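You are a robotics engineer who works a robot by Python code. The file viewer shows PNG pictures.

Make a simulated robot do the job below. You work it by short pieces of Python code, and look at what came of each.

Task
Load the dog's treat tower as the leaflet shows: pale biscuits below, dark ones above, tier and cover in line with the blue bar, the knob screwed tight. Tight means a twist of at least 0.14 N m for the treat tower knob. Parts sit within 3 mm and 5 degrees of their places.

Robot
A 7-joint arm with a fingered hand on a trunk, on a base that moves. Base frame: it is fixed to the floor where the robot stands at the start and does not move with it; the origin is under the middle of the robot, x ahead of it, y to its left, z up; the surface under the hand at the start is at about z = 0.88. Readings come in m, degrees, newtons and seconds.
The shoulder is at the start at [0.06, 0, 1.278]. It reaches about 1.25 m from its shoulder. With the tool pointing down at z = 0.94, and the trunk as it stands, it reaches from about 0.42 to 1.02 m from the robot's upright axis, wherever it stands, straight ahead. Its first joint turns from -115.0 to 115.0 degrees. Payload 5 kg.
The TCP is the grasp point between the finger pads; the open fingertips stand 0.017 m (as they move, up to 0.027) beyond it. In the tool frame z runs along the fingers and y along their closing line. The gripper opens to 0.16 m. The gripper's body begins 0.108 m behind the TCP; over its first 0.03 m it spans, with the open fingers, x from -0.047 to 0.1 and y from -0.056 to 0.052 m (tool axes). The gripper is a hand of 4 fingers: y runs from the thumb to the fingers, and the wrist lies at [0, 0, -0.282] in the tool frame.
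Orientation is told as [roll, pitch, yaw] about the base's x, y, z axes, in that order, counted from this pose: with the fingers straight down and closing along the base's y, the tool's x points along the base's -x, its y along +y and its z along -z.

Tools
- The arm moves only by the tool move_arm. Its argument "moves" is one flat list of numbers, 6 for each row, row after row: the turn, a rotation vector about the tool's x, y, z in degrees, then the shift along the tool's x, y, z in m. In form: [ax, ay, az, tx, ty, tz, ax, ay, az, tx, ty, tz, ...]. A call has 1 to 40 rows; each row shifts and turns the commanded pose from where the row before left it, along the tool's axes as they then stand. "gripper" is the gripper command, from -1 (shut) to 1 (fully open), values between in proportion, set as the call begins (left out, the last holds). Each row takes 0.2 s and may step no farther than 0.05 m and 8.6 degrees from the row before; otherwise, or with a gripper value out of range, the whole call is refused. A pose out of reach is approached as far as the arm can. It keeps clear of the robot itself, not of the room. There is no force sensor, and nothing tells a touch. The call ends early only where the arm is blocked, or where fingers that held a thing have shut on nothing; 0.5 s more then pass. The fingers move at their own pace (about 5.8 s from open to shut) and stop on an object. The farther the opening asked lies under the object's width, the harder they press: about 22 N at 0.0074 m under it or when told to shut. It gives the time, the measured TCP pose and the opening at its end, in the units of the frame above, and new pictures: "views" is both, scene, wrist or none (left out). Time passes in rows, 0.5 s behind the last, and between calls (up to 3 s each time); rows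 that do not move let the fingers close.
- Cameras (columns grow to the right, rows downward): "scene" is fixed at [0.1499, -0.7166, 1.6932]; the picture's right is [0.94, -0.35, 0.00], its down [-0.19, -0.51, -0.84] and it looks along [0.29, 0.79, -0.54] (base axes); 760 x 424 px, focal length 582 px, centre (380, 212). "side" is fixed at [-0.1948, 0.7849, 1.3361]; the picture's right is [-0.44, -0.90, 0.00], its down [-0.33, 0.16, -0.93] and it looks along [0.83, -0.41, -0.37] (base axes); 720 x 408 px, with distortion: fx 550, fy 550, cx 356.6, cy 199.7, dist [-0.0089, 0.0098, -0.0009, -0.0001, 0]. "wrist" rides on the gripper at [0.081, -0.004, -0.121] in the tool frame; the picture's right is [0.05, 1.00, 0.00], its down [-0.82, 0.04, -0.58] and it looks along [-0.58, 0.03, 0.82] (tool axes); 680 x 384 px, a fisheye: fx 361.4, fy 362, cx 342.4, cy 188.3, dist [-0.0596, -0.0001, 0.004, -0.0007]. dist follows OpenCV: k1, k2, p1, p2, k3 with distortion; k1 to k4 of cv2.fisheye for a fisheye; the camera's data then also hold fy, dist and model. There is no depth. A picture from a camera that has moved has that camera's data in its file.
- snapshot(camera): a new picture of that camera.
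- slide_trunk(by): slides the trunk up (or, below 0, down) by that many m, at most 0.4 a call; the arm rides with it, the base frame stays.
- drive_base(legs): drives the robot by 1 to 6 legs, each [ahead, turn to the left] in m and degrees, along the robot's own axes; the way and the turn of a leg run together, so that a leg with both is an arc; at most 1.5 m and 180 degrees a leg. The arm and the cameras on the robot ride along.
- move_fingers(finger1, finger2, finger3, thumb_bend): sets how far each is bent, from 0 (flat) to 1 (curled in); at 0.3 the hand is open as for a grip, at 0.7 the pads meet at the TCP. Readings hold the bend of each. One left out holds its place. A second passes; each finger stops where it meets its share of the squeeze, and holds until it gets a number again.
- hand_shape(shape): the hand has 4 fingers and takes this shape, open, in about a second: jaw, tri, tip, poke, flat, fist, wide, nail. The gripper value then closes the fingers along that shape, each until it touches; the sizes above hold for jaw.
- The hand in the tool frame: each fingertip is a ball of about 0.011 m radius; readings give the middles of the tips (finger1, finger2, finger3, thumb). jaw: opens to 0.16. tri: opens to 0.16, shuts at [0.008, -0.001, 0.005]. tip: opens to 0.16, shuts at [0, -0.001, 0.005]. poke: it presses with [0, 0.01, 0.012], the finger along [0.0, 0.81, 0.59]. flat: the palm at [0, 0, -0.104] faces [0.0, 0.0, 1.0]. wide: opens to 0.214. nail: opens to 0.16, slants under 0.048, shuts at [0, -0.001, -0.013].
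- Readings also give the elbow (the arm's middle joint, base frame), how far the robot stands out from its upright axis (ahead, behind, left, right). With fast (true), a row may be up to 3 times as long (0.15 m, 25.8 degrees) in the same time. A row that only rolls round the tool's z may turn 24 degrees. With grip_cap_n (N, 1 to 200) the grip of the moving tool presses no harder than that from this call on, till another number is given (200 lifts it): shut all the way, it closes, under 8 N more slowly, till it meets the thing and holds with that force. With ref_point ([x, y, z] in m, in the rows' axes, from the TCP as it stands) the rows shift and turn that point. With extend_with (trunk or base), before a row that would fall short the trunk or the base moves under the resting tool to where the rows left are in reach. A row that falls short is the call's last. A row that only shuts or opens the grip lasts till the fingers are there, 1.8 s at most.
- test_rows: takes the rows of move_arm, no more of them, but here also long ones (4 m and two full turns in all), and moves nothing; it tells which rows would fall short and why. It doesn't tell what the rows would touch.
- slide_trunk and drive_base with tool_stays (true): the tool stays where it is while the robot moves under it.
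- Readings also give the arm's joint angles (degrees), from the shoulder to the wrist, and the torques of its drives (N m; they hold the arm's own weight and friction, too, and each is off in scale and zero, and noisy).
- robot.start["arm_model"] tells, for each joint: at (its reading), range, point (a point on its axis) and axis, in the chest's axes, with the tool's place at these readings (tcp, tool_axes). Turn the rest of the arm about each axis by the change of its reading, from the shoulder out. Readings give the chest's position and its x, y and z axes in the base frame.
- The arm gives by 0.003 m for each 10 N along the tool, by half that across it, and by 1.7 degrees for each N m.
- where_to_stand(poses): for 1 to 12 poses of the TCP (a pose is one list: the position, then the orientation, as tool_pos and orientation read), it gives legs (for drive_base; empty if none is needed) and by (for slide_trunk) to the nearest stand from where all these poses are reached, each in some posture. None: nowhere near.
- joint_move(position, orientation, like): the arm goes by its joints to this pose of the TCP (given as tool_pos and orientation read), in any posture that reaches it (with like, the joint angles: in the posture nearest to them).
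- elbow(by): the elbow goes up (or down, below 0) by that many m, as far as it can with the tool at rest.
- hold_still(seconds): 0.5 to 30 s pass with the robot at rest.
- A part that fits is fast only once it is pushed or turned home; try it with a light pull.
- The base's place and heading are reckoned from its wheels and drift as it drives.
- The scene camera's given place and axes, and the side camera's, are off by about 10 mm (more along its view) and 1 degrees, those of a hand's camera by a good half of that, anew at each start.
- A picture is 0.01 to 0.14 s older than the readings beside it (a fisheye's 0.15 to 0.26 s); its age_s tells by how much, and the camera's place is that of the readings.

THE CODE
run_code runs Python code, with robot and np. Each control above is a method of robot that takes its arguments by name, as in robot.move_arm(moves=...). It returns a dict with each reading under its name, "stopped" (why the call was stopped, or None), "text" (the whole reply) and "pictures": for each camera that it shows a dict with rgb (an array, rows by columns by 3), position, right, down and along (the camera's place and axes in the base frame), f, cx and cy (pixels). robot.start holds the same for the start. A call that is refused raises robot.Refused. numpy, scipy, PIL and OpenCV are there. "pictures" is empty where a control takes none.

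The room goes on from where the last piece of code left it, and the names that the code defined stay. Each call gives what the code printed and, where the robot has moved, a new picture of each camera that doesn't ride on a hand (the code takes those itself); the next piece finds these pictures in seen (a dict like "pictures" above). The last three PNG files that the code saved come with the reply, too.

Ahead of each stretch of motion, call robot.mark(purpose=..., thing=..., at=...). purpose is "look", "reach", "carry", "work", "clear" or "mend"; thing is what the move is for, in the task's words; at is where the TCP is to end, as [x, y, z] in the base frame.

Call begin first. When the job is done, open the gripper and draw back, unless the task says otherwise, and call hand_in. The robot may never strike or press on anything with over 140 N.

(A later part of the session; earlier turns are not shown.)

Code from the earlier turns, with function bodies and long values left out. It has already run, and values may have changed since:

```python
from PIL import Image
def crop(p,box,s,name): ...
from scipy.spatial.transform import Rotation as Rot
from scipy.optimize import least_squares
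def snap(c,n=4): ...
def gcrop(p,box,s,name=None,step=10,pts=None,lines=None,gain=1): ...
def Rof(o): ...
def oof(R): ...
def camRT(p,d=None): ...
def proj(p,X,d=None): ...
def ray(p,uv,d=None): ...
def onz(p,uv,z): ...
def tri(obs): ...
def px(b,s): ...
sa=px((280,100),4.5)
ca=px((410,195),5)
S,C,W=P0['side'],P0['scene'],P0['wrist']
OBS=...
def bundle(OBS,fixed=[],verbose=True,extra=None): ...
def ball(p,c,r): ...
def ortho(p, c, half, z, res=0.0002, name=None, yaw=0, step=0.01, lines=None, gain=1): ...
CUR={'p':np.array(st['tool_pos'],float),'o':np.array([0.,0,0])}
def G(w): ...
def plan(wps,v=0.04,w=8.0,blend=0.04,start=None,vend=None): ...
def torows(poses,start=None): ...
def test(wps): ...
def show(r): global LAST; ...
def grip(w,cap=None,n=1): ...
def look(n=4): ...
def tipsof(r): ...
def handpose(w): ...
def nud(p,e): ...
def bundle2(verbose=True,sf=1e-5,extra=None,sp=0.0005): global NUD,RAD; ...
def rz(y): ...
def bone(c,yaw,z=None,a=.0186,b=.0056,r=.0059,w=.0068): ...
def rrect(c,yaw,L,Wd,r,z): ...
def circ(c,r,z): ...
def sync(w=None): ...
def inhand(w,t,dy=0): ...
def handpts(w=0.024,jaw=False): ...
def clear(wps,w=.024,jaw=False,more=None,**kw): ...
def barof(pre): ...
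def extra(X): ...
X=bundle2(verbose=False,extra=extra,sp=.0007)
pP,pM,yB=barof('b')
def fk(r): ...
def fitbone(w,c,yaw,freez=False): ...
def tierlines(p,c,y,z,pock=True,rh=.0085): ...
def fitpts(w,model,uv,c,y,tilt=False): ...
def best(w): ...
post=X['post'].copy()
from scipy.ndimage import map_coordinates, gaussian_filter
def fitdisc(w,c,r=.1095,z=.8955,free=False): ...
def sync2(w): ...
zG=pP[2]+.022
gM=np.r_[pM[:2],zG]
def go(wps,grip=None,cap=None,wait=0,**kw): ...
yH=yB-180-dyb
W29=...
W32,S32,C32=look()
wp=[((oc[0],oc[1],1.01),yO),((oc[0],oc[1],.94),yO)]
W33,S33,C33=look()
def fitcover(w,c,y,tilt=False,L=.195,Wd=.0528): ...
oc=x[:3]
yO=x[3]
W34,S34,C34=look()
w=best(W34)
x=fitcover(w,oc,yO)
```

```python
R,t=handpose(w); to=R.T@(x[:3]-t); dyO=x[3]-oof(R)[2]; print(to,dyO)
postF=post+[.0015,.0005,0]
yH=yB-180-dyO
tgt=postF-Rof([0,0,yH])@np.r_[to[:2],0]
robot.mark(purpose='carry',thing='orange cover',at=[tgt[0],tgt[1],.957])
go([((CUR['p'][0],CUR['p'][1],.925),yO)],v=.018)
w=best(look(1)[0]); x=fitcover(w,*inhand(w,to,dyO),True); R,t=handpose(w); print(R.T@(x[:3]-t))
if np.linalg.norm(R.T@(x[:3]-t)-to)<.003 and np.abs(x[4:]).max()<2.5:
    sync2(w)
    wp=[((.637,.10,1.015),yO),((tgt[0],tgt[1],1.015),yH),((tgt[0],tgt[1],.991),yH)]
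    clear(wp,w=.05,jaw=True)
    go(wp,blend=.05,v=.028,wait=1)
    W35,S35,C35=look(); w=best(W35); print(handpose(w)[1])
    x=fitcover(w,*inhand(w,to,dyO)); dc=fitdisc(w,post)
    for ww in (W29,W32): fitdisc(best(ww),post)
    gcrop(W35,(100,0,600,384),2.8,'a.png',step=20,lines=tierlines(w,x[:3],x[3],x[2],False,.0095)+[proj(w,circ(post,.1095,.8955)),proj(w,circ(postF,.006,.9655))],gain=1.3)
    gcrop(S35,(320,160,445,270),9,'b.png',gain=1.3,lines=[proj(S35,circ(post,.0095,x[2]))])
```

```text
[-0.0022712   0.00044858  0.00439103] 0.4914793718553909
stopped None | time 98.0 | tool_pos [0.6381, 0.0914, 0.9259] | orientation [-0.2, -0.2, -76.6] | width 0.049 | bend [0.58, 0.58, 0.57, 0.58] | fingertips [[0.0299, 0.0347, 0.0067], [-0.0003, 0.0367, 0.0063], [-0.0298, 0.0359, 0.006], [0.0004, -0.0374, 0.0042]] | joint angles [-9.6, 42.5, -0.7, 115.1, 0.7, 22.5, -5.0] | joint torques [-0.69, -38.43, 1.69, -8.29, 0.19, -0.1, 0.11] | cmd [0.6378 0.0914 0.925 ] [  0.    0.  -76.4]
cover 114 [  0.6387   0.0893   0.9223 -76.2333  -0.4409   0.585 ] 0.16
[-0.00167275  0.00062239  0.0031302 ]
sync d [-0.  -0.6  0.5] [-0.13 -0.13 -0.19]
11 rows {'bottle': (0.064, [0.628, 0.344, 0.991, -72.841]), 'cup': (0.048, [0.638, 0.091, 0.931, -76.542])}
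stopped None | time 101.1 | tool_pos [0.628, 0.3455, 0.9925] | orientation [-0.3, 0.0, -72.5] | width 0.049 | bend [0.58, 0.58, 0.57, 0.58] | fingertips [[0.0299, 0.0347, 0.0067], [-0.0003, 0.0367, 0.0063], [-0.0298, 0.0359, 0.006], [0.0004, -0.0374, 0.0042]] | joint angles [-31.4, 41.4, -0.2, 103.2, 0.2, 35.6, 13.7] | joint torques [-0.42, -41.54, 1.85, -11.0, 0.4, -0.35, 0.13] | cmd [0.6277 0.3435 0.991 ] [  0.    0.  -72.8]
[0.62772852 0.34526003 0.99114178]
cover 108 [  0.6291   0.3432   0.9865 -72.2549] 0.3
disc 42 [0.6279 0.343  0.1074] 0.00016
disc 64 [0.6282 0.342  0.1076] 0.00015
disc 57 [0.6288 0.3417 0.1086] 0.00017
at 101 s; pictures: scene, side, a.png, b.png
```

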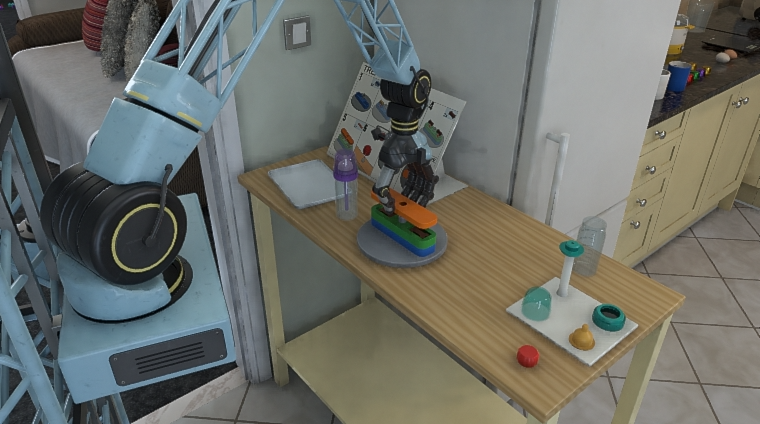

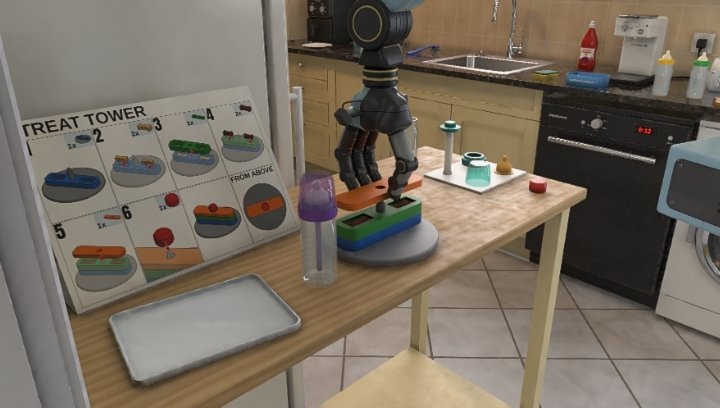

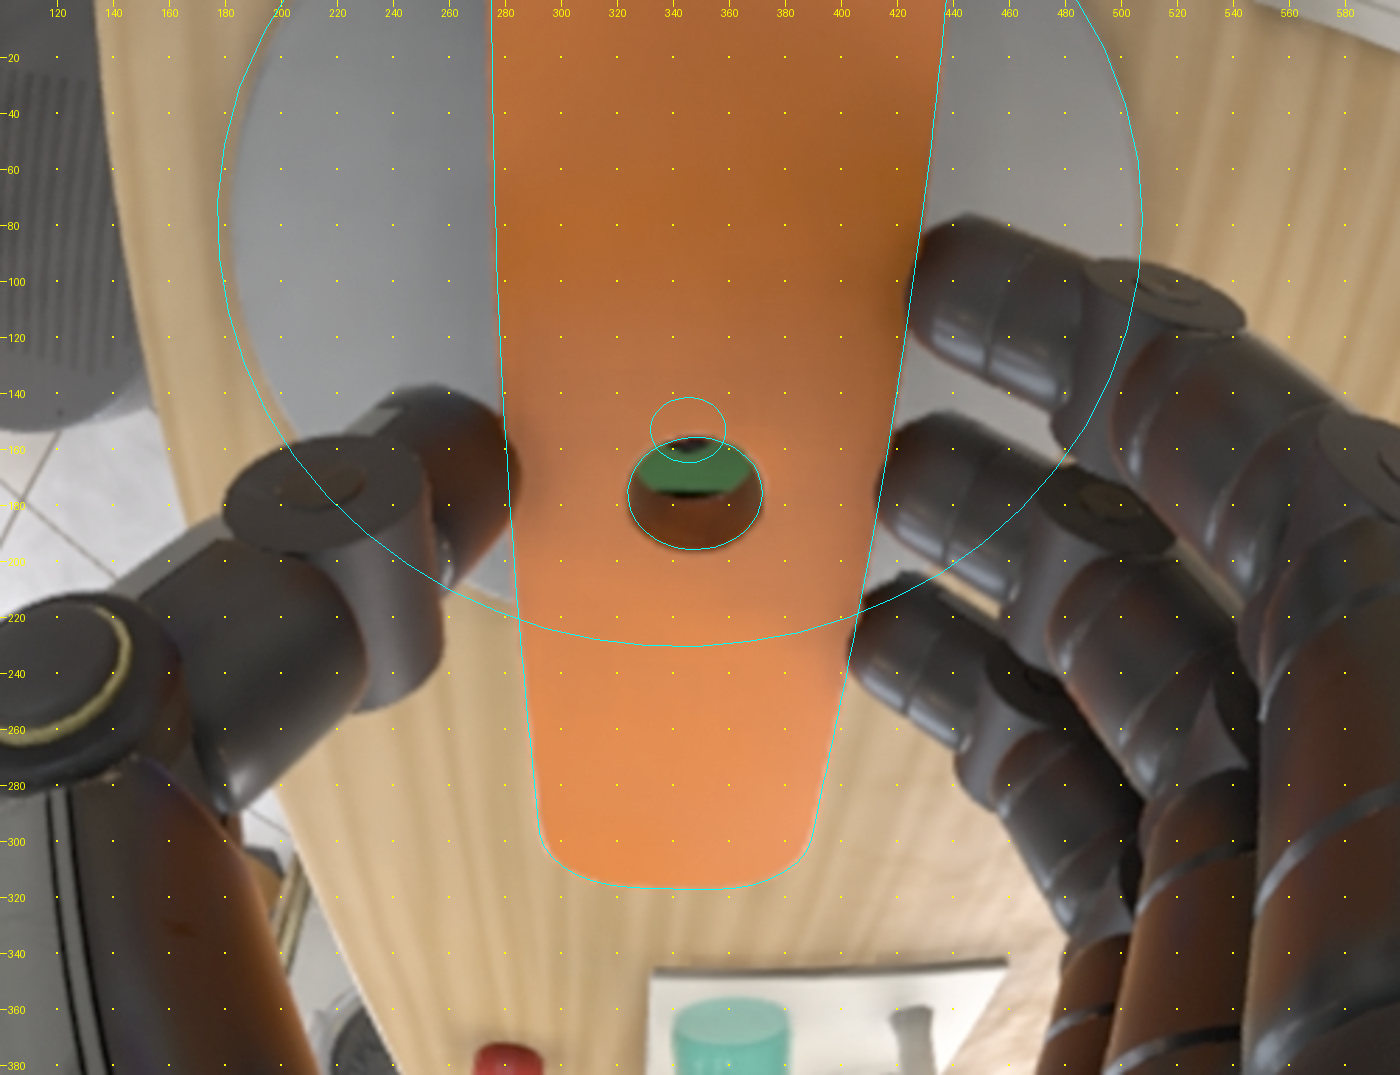

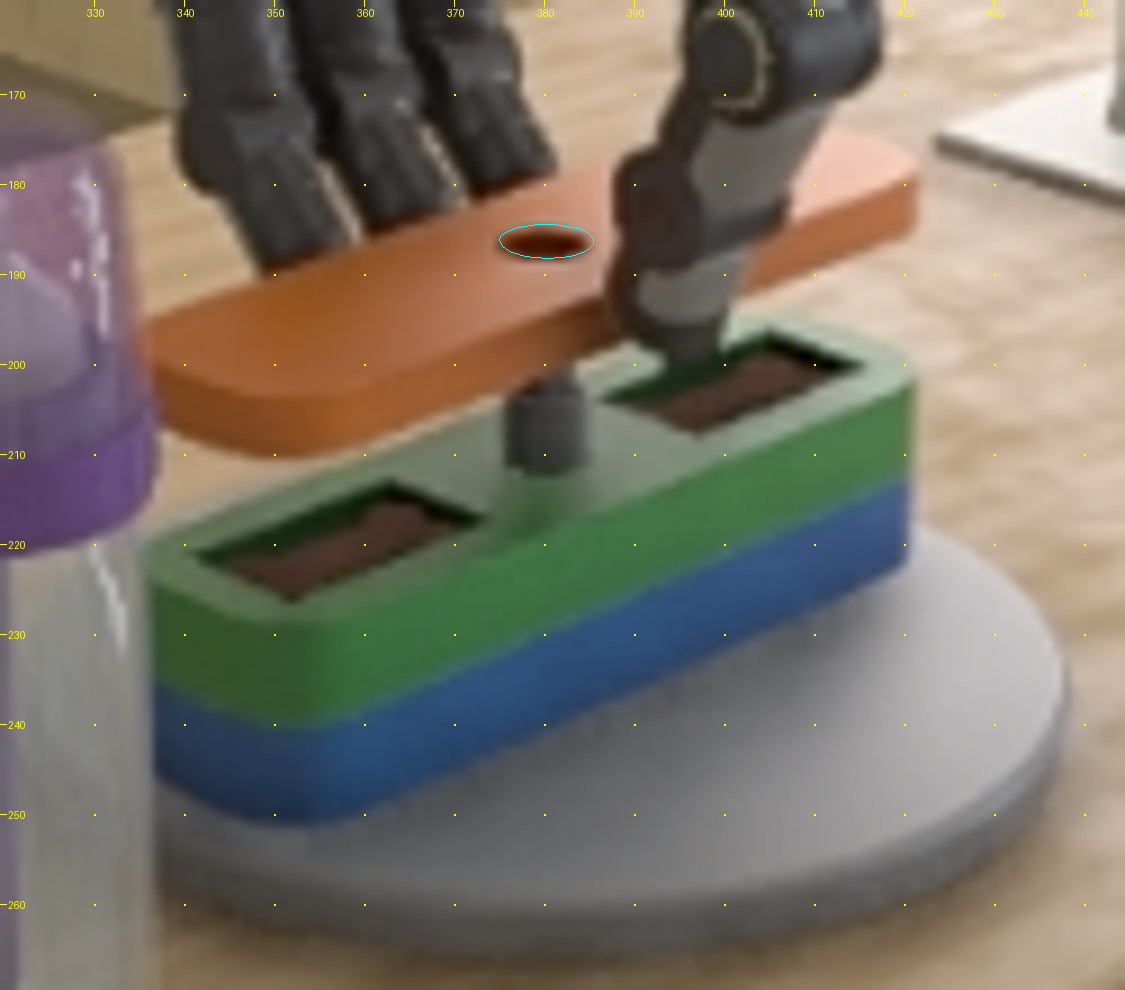

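```python
p0=CUR['p']+[-.0008,-.0007,0]
go([((p0[0],p0[1],.975),yH)],v=.01,wait=1)
W36,S36,C36=look(); w=best(W36); print(handpose(w)[1])
cg,yg=inhand(w,to+[.0003,.0002,-.0006],dyO); print(cg,yg); fitdisc(w,post)
gcrop(W36,(290,130,410,220),8,'a.png',step=10,lines=[proj(w,circ(cg,.0055,.9655)),proj(w,circ(cg,.0096,cg[2]))],gain=1.8)
```

```text
stopped None | time 102.2 | tool_pos [0.6247, 0.3431, 0.9744] | orientation [-0.3, 0.0, -72.5] | width 0.049 | bend [0.58, 0.58, 0.57, 0.58] | fingertips [[0.0299, 0.0347, 0.0067], [-0.0003, 0.0367, 0.0063], [-0.0298, 0.0359, 0.006], [0.0004, -0.0374, 0.0042]] | joint angles [-31.3, 42.7, -0.1, 103.5, 0.2, 33.9, 13.6] | joint torques [-0.46, -42.35, 2.03, -10.52, 0.37, -0.3, 0.17] | cmd [0.6269 0.3428 0.975 ] [  0.    0.  -72.8]
[0.62549646 0.34319491 0.97393876]
[0.62669236 0.34150996 0.97014285] -71.97997581501818
disc 45 [0.6268 0.3417 0.1071] 0.00014
at 102 s; pictures: scene, side, a.png
```

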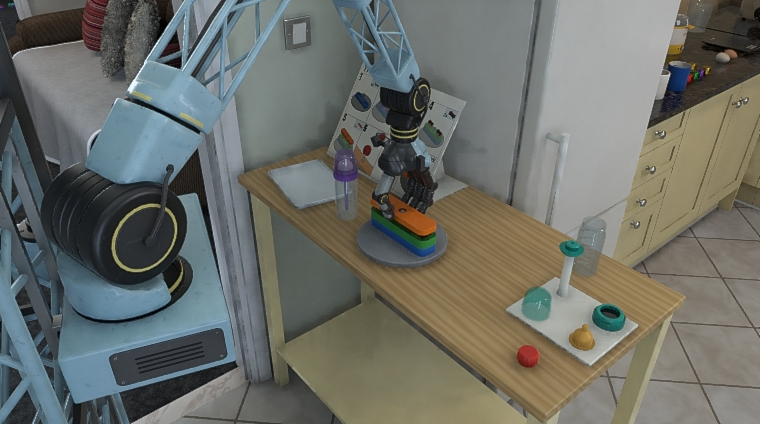

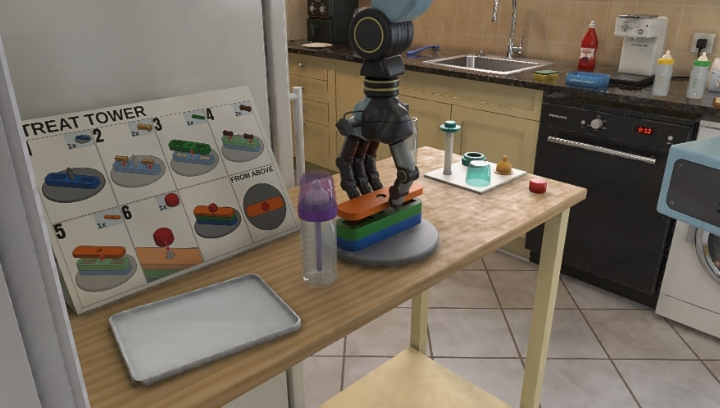

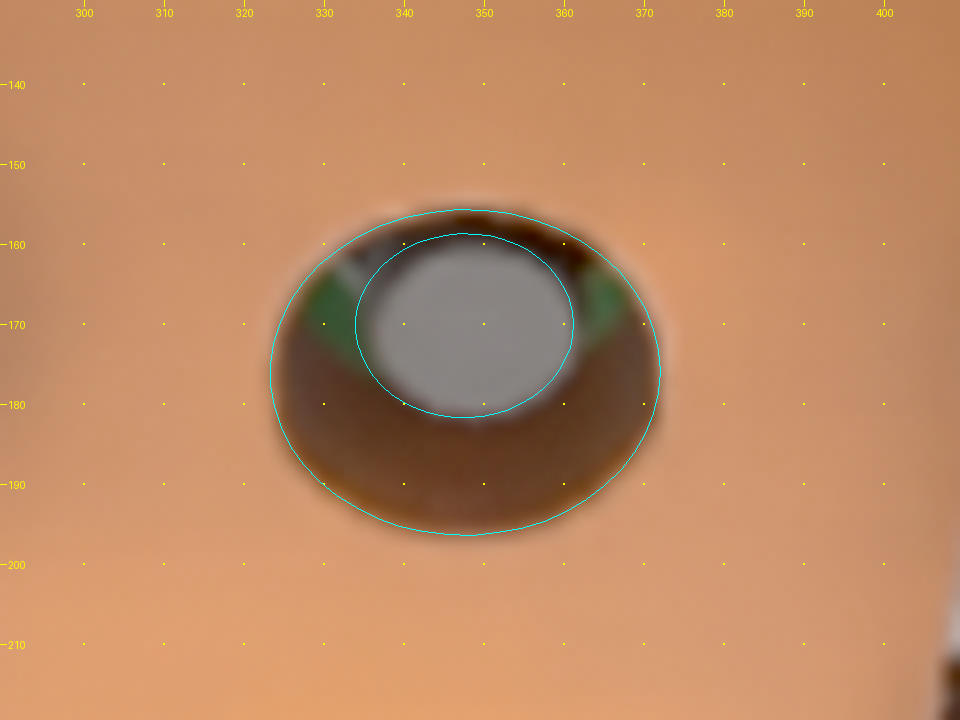

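```python
p0=CUR['p']+Rof([0,0,yH])@[-.0003,.0005,0]; yH-=.3
go([((p0[0],p0[1],.973),yH),((p0[0]+.0002,p0[1]+.0001,.9568),yH)],v=.007,blend=.001,wait=1)
W37,S37,C37=look(); w=best(W37); print(handpose(w)[1])
x=fitcover(w,*inhand(w,to,dyO),True)
gcrop(W37,(290,130,410,220),6,'a.png',step=10,gain=1.5)
gcrop(S37,(320,160,445,270),9,'b.png',gain=1.3)
gcrop(C37,(350,180,455,270),9,'c.png',gain=1.3)
```

```text
stopped None | time 103.7 | tool_pos [0.6274, 0.3437, 0.9581] | orientation [0.2, 0.0, -73.0] | width 0.049 | bend [0.58, 0.58, 0.57, 0.58] | fingertips [[0.0299, 0.0347, 0.0067], [-0.0001, 0.035, 0.0069], [-0.0298, 0.0359, 0.006], [0.0004, -0.0374, 0.0042]] | joint angles [-31.4, 44.2, -0.3, 103.4, 0.3, 32.3, 14.0] | joint torques [-1.08, -38.05, 1.68, -9.67, 0.53, -0.47, 0.17] | cmd [0.6277 0.3428 0.9568] [  0.    0.  -73.1]
[0.62706977 0.34332002 0.95751328]
cover 84 [ 6.27900e-01  3.42100e-01  9.55000e-01 -7.25447e+01 -1.88000e-02
  6.54900e-01] 0.24
at 104 s; pictures: scene, side, a.png, b.png, c.png
```

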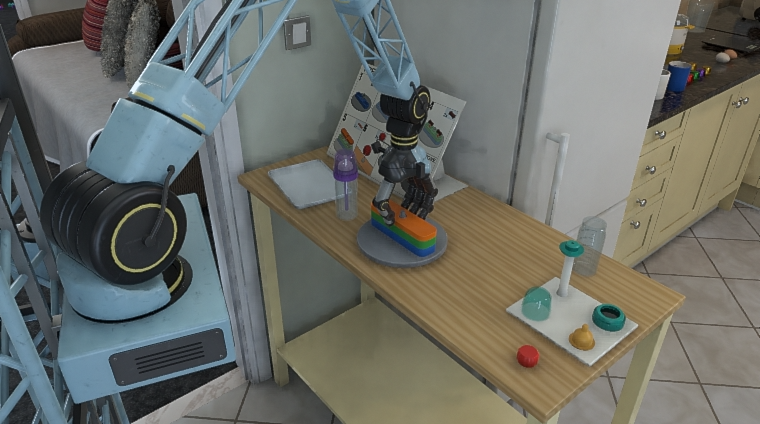

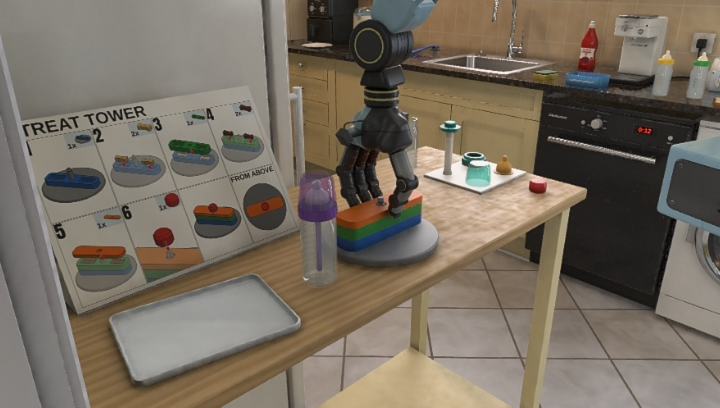

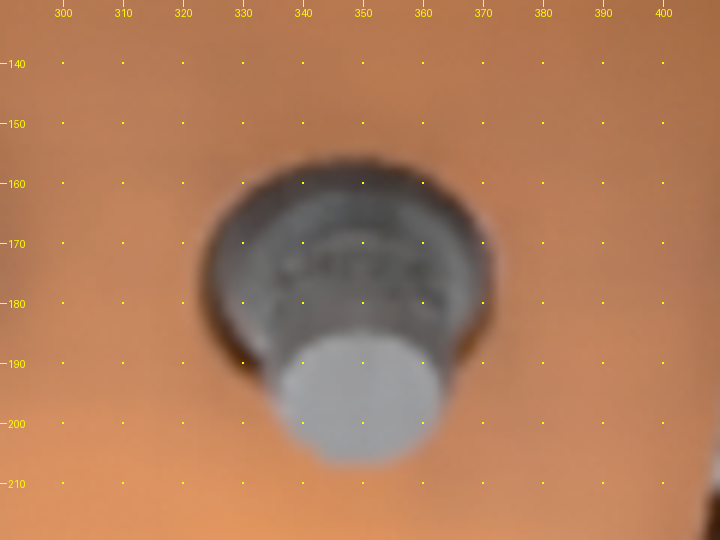

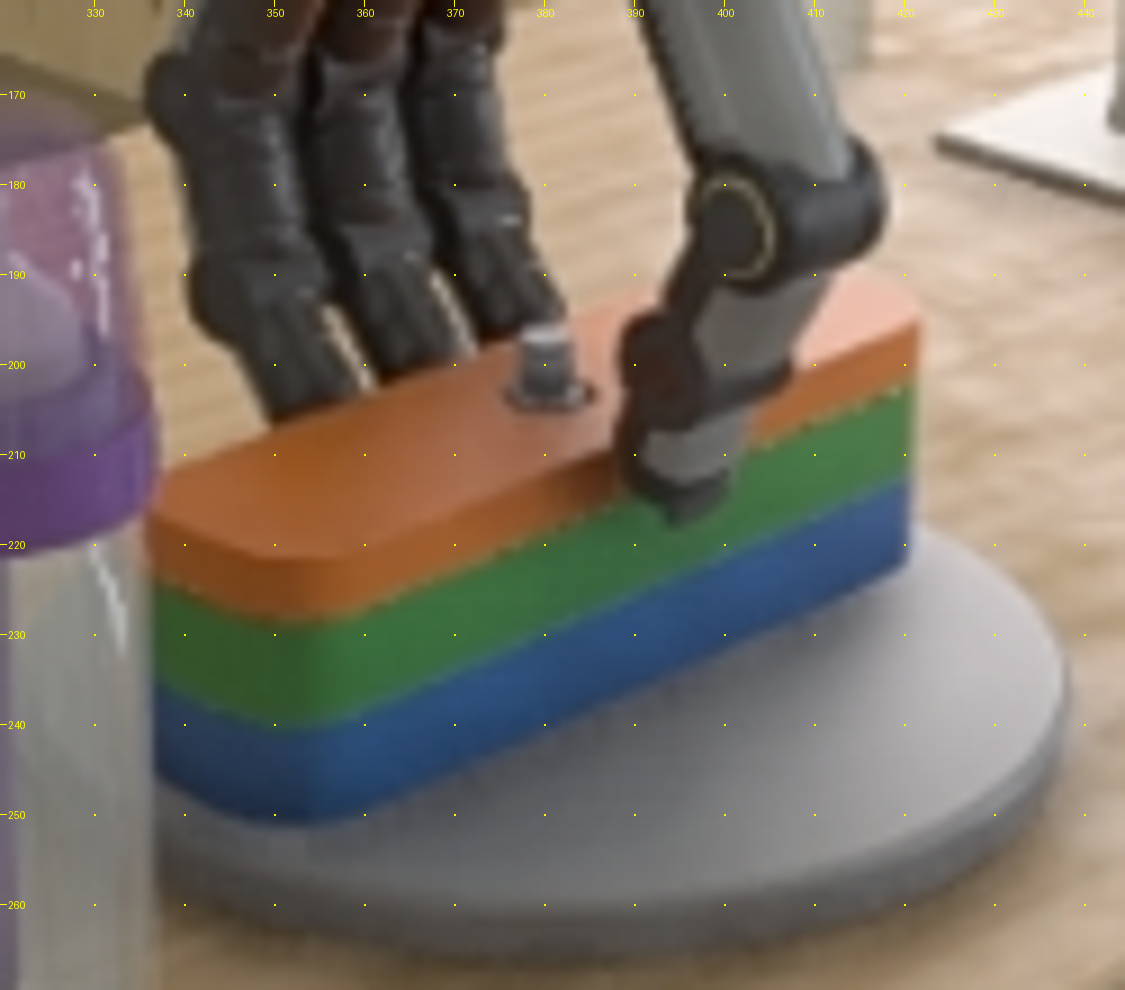

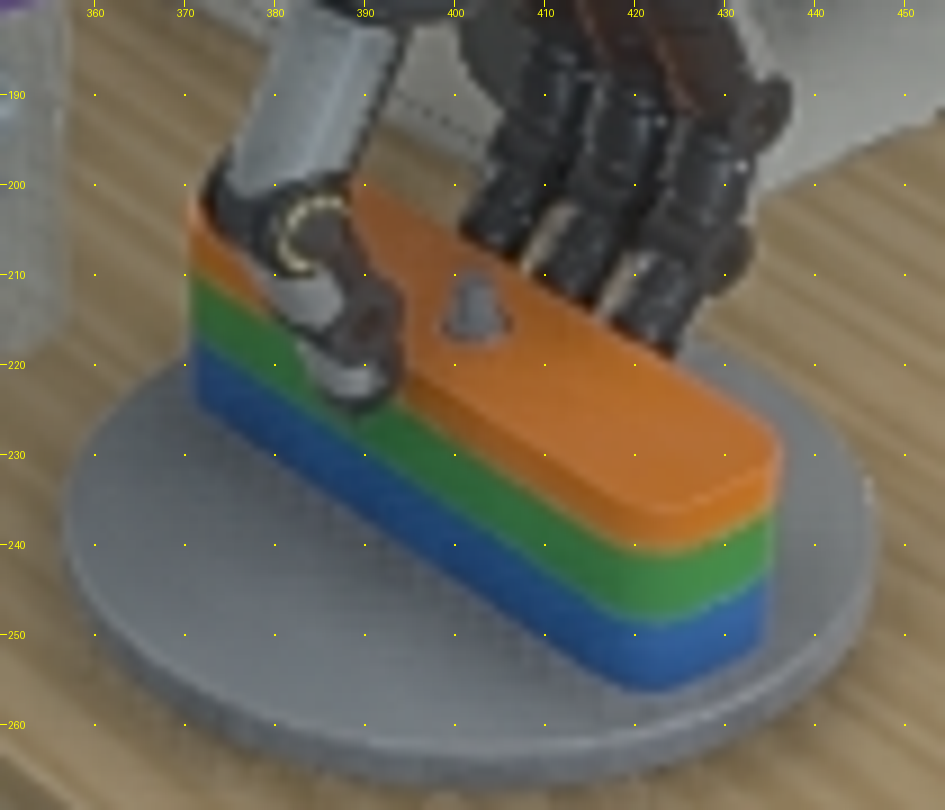

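```python
robot.mark(purpose='clear',thing='orange cover',at=[.628,.343,1.0])
grip(.074)
W38,S38,C38=look(); w=best(W38); fitcover(w,np.r_[postF[:2],.9535],yB-180)
kc=X['knob']+[.002,.001,0]; yK=18.
print('cup',tri([(S,sa(890,365)),(C,ca(630,585))]),'nipple',tri([(S,sa(1012,255)),(C,ca(877,657))]))
robot.mark(purpose='reach',thing='treat tower knob',at=[kc[0],kc[1],.903])
wp=[((CUR['p'][0],CUR['p'][1],1.025),yH),((kc[0]-.01,kc[1]+.01,1.025),yK-3),((kc[0],kc[1],.95),yK)]
if clear(wp,w=.075,jaw=True)>.02:
    go(wp,blend=.035,v=.04,wait=1)
    W39,S39,C39=look(); w=best(W39); print(handpose(w)[1])
    gcrop(W39,(260,40,430,200),6,'a.png',lines=[proj(w,circ(kc,.0175,kc[2])),proj(w,circ(kc,.0195,.881))],gain=1.3)
```

```text
stopped None | time 105.2 | tool_pos [0.6269, 0.3441, 0.9565] | orientation [0.1, 0.0, -73.0] | width 0.073 | bend [0.52, 0.52, 0.52, 0.52] | fingertips [[0.0304, 0.047, 0.0069], [0.0, 0.047, 0.0057], [-0.0304, 0.0471, 0.0059], [-0.0004, -0.0492, 0.0031]] | joint angles [-31.4, 44.4, -0.2, 103.3, 0.3, 32.3, 14.0] | joint torques [-1.02, -42.01, 1.51, -10.16, 0.32, -0.21, 0.09] | cmd [0.6277 0.3428 0.9568] [  0.    0.  -73.1]
cover 104 [  0.6281   0.3424   0.954  -72.3975] 0.32
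cup [ 0.77599854 -0.0021941   0.88927956] nipple [ 0.80859015 -0.10523317  0.92659797]
16 rows {'bottle': (0.049, [0.628, 0.343, 0.963, -73.141]), 'cup': (0.039, [0.688, -0.101, 0.95, 18.0])}
stopped None | time 109.0 | tool_pos [0.6889, -0.0996, 0.95] | orientation [0.1, 0.1, 18.5] | width 0.0733 | bend [0.52, 0.52, 0.52, 0.52] | fingertips [[0.0302, 0.0472, 0.0057], [0.0, 0.047, 0.0057], [-0.0304, 0.0471, 0.0059], [-0.0004, -0.0492, 0.0031]] | joint angles [24.1, 45.1, 19.6, 107.2, -26.4, 32.3, -95.5] | joint torques [-1.13, -39.36, 6.5, -9.05, 0.27, -0.2, 0.23] | cmd [ 0.688  -0.1013  0.95  ] [ 0.  0. 18.]
[ 0.69003288 -0.09994697  0.94895979]
at 109 s; pictures: scene, side, a.png
```

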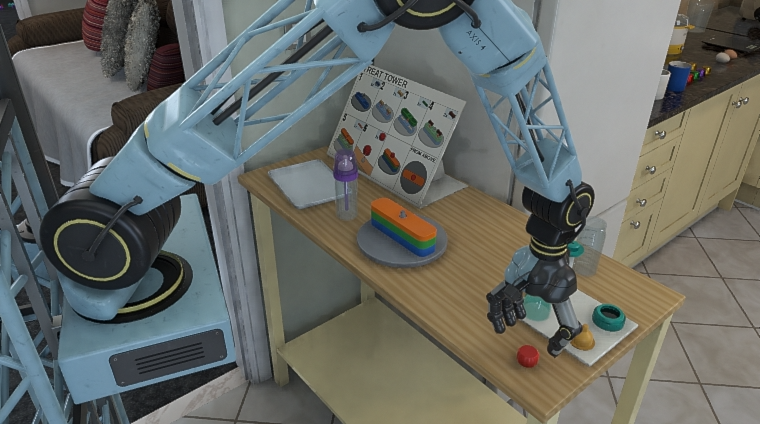

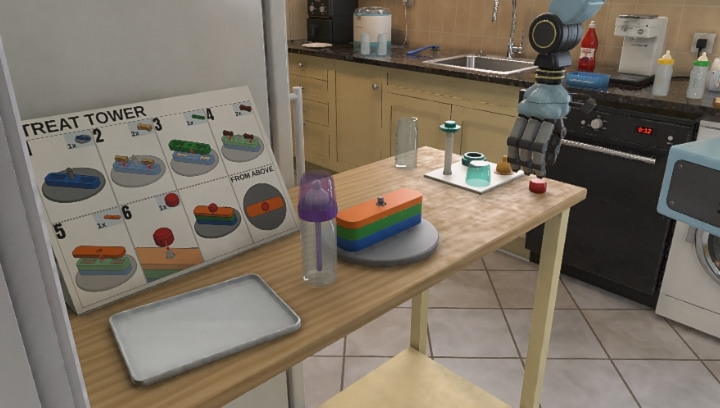

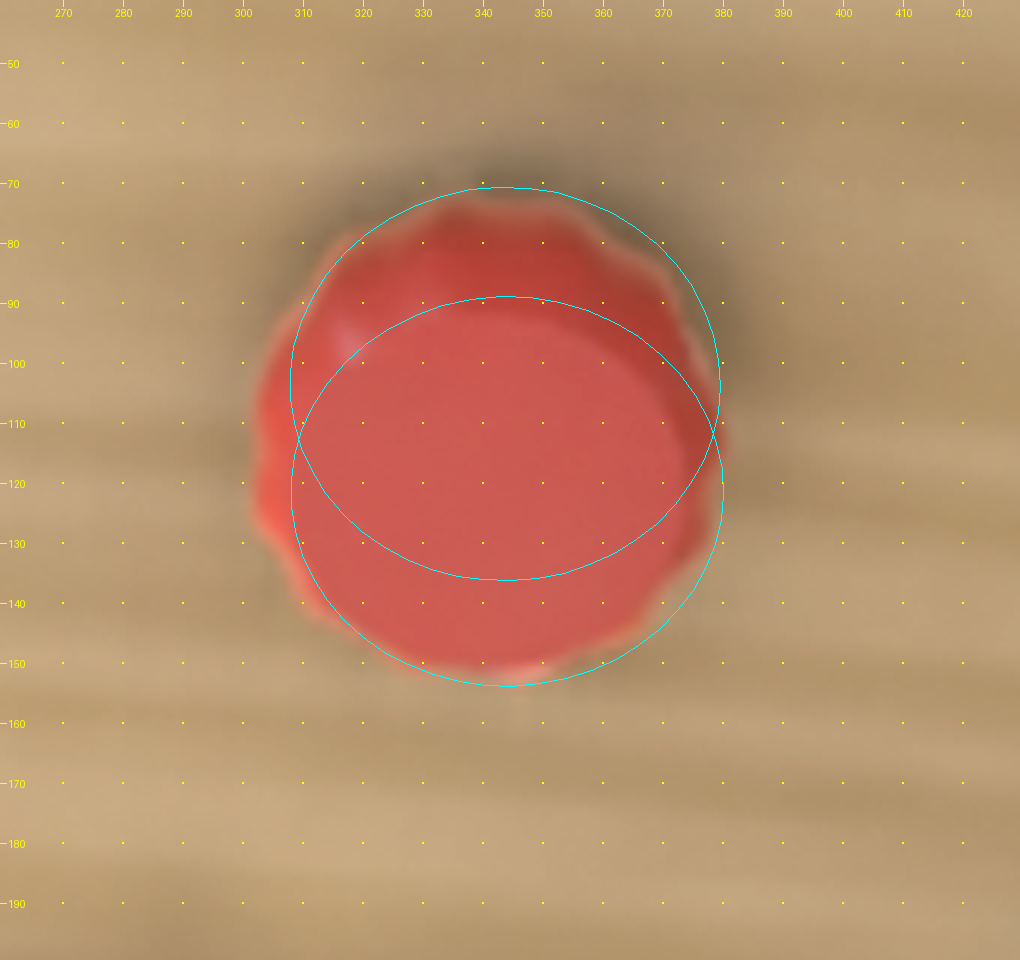

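```python
def circfit(w,uv,z):
    Y=onz(w,uv,z)[:,:2]; s=least_squares(lambda x:np.linalg.norm(Y-x[:2],axis=1)-x[2],np.r_[Y.mean(0),.01]); print('circle',s.x.round(4),np.abs(s.fun).max().round(5)); return np.r_[s.x[:2],z]
kc=circfit(w,[(308,120),(374,121),(341,91.3),(341,150.3)],.9045)
print(tri([(w,proj(w,kc)),OBS['knob'][0],OBS['knob'][1]]))
sync2(w)
go([((kc[0],kc[1],.9018),yK)],v=.016,grip=.054,wait=1)
W40,S40,C40=look(2); w=best(W40); print(handpose(w)[1])
R,t=handpose(w)
gcrop(W40,(240,80,460,250),5,'a.png',lines=[proj(w,circ(t,.016,kc[2]))],gain=1.3)
```

```text
circle [ 0.688  -0.1029  0.0159] 7e-05
[ 0.68700807 -0.10276532  0.90486295]
sync d [ 2.1  1.4 -1. ] [0.1  0.11 0.46]
stopped None | time 110.4 | tool_pos [0.6864, -0.1029, 0.904] | orientation [-0.2, -0.2, 17.8] | width 0.0525 | bend [0.57, 0.57, 0.57, 0.57] | fingertips [[0.0299, 0.0374, 0.0062], [-0.0005, 0.0372, 0.0061], [-0.0303, 0.0369, 0.0058], [0.0, -0.0407, 0.0046]] | joint angles [22.4, 49.0, 16.9, 107.1, -28.4, 27.8, -93.5] | joint torques [-0.85, -40.56, 5.4, -8.17, 0.21, -0.27, 0.15] | cmd [ 0.688  -0.1029  0.9018] [ 0.  0. 18.]
[ 0.68640129 -0.10311439  0.90327313]
at 110 s; pictures: scene, side, a.png
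```

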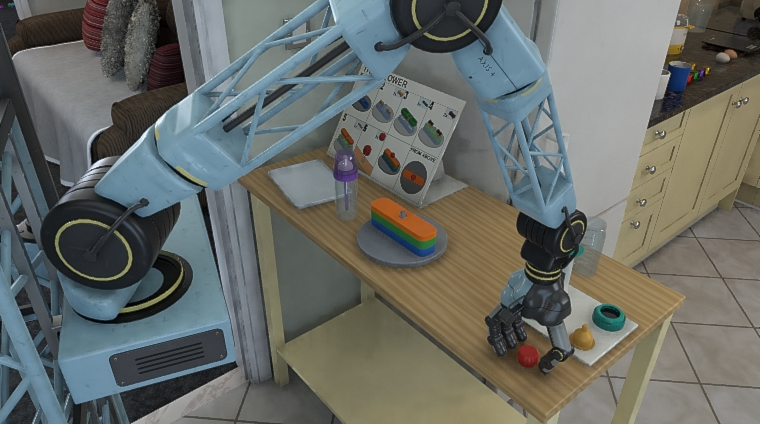

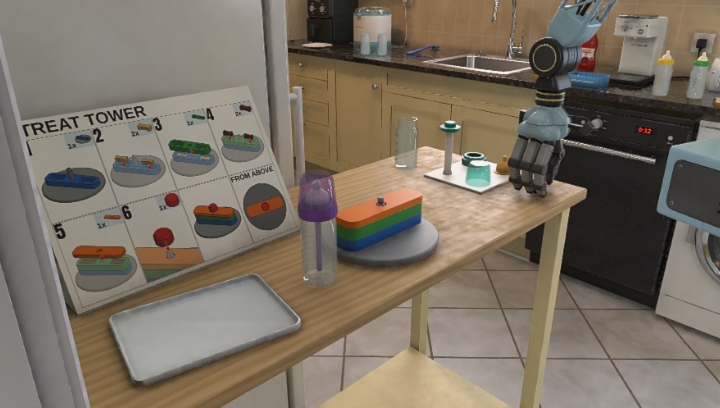

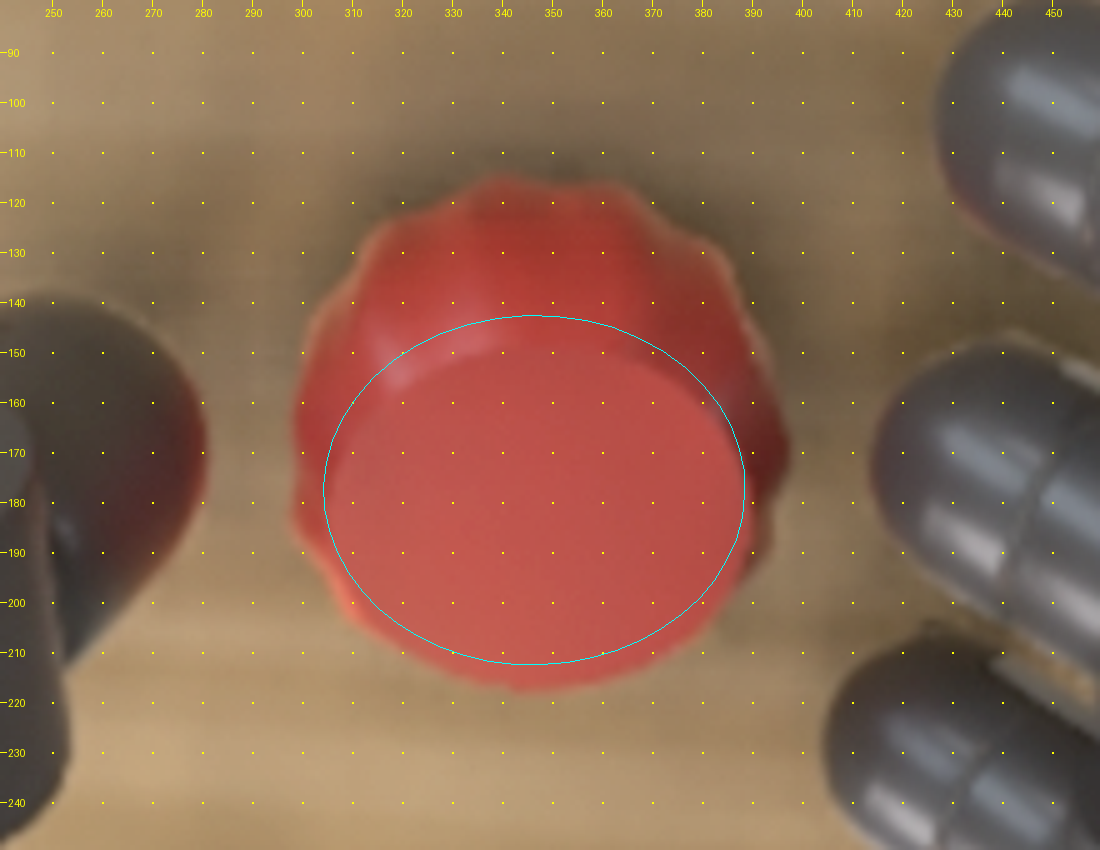

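```python
p0=CUR['p']+Rof([0,0,yK])@[-.0021,.0002,.001]
go([(p0,yK)],v=.01,grip=.044)
grip(0,cap=15)
W41,S41,C41=look(2); w=best(W41); print(handpose(w)[1])
R,t=handpose(w)
gcrop(W41,(240,60,460,270),5,'a.png',lines=[proj(w,circ(t,.016,kc[2]))],gain=1.3)
gcrop(C41,(480,300,580,390),9,'b.png',gain=1.3)
```

```text
stopped None | time 111.1 | tool_pos [0.6883, -0.1023, 0.9044] | orientation [-0.2, -0.2, 17.8] | width 0.0487 | bend [0.58, 0.58, 0.58, 0.58] | fingertips [[0.0298, 0.0354, 0.006], [-0.0001, 0.0343, 0.0059], [-0.0294, 0.0356, 0.0064], [0.0002, -0.0358, 0.0043]] | joint angles [22.4, 49.1, 16.9, 106.9, -28.3, 27.9, -93.5] | joint torques [-1.09, -40.23, 6.16, -8.82, 0.31, -0.13, 0.08] | cmd [ 0.69   -0.102   0.9008] [ 0.  0. 18.]
stopped None | time 114.4 | tool_pos [0.6886, -0.1023, 0.9045] | orientation [-0.1, -0.2, 17.8] | width 0.021 | bend [0.74, 0.59, 0.73, 0.62] | fingertips [[0.0305, -0.0004, 0.0034], [0.0001, 0.032, 0.0063], [-0.0299, 0.0019, 0.0038], [0.0005, -0.026, 0.0025]] | joint angles [22.4, 49.1, 16.9, 106.9, -28.3, 27.9, -93.5] | joint torques [-0.51, -40.6, 6.19, -7.98, 0.41, -0.1, -0.01] | cmd [ 0.69   -0.102   0.9008] [ 0.  0. 18.]
[ 0.6881971  -0.10290635  0.90301529]
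at 114 s; pictures: scene, side, a.png, b.png
```

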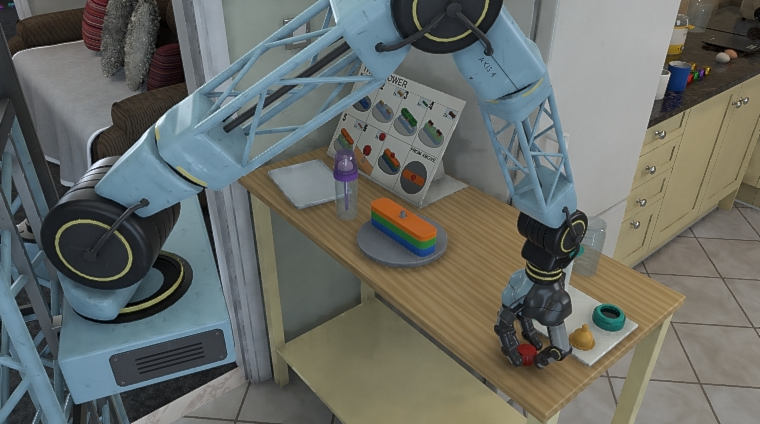

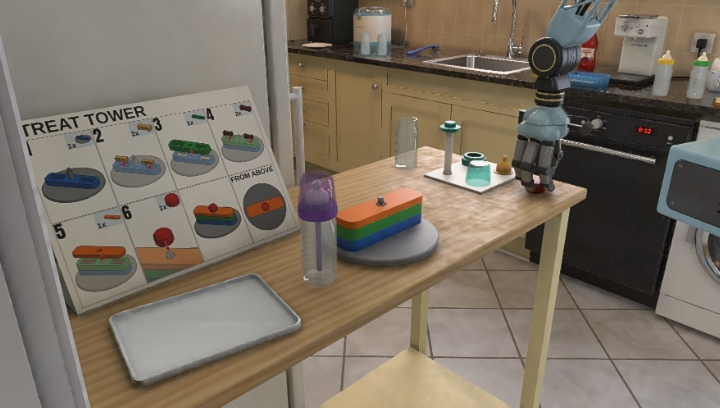

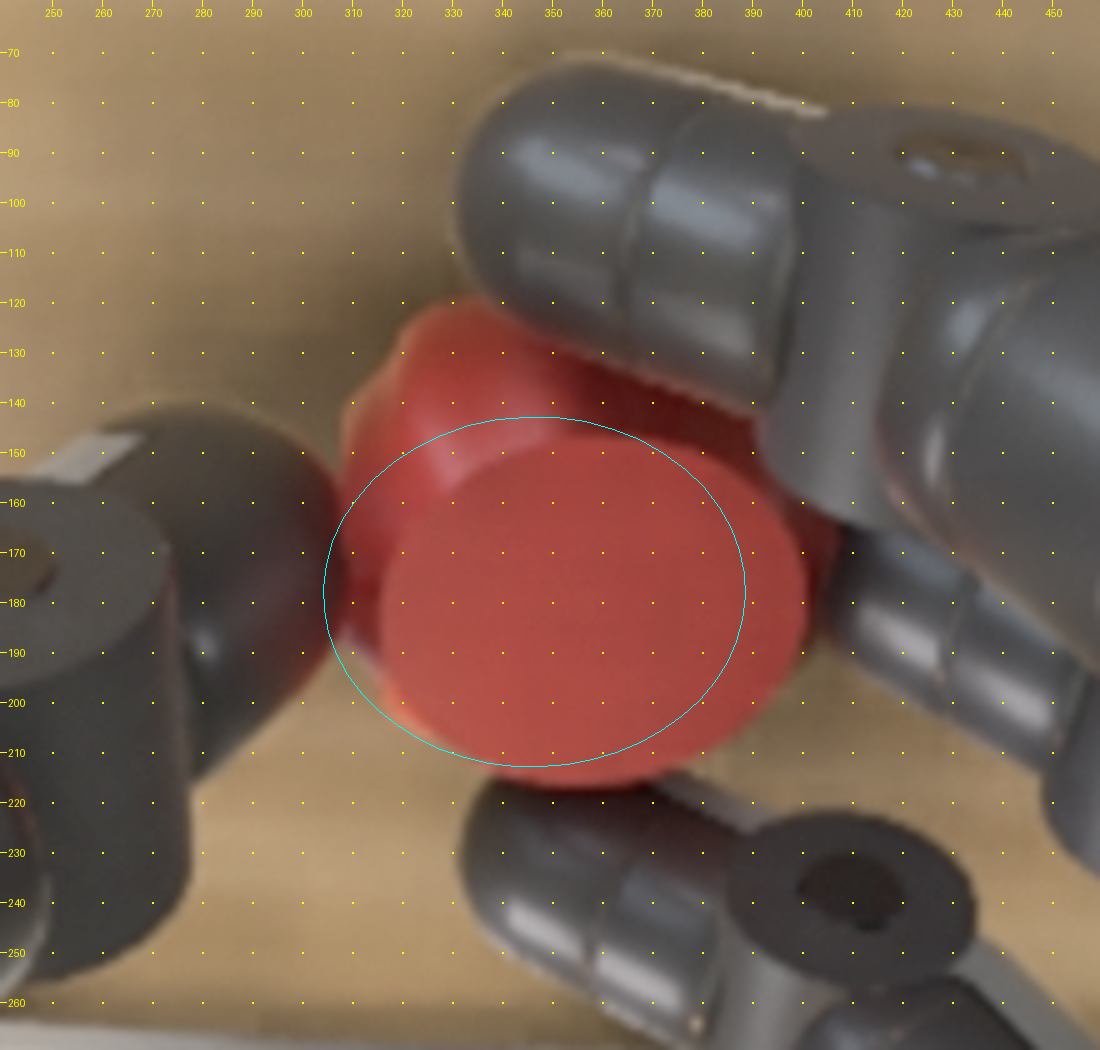

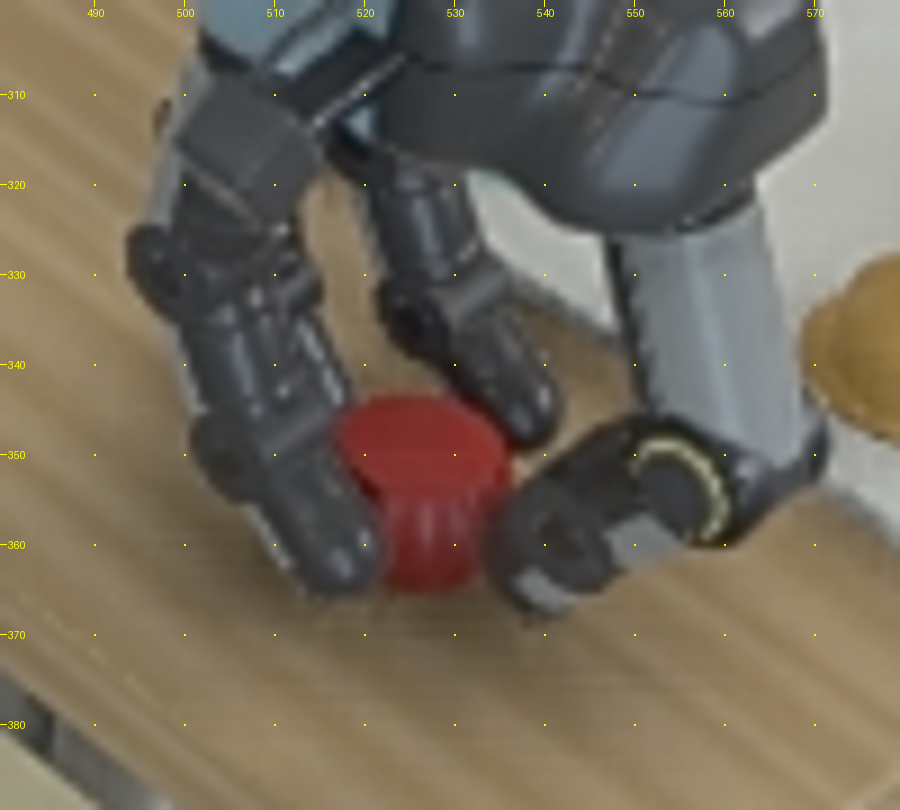

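```python
W41,S41,C41=look(6)
def enh(p,box,s,lines=None):
    a=p['rgb'].astype(float); sub=a[box[1]:box[3],box[0]:box[2]]
    g=np.clip((a[...,1]-np.percentile(sub[...,1],1))/(np.percentile(sub[...,1],80)-np.percentile(sub[...,1],1)),0,1)*255
    o=np.stack([np.clip(a[...,0]*1.2,0,255),g,g],-1).astype(np.uint8)
    return np.array(gcrop(o,box,s,lines=lines))
Image.fromarray(np.hstack([enh(p,(290,105,415,230),6) for p in (W40,W41)])).save('a.png')
Image.fromarray(np.hstack([np.array(gcrop(p,(505,335,550,375),16,step=5,gain=1.3)) for p in (C40,C41)])).save('b.png')
Image.fromarray(np.hstack([np.array(gcrop(p,(515,165,560,205),16,step=5,gain=1.5)) for p in (S39,S41)])).save('c.png')
```

```text
at 114 s; pictures: a.png, b.png, c.png
```

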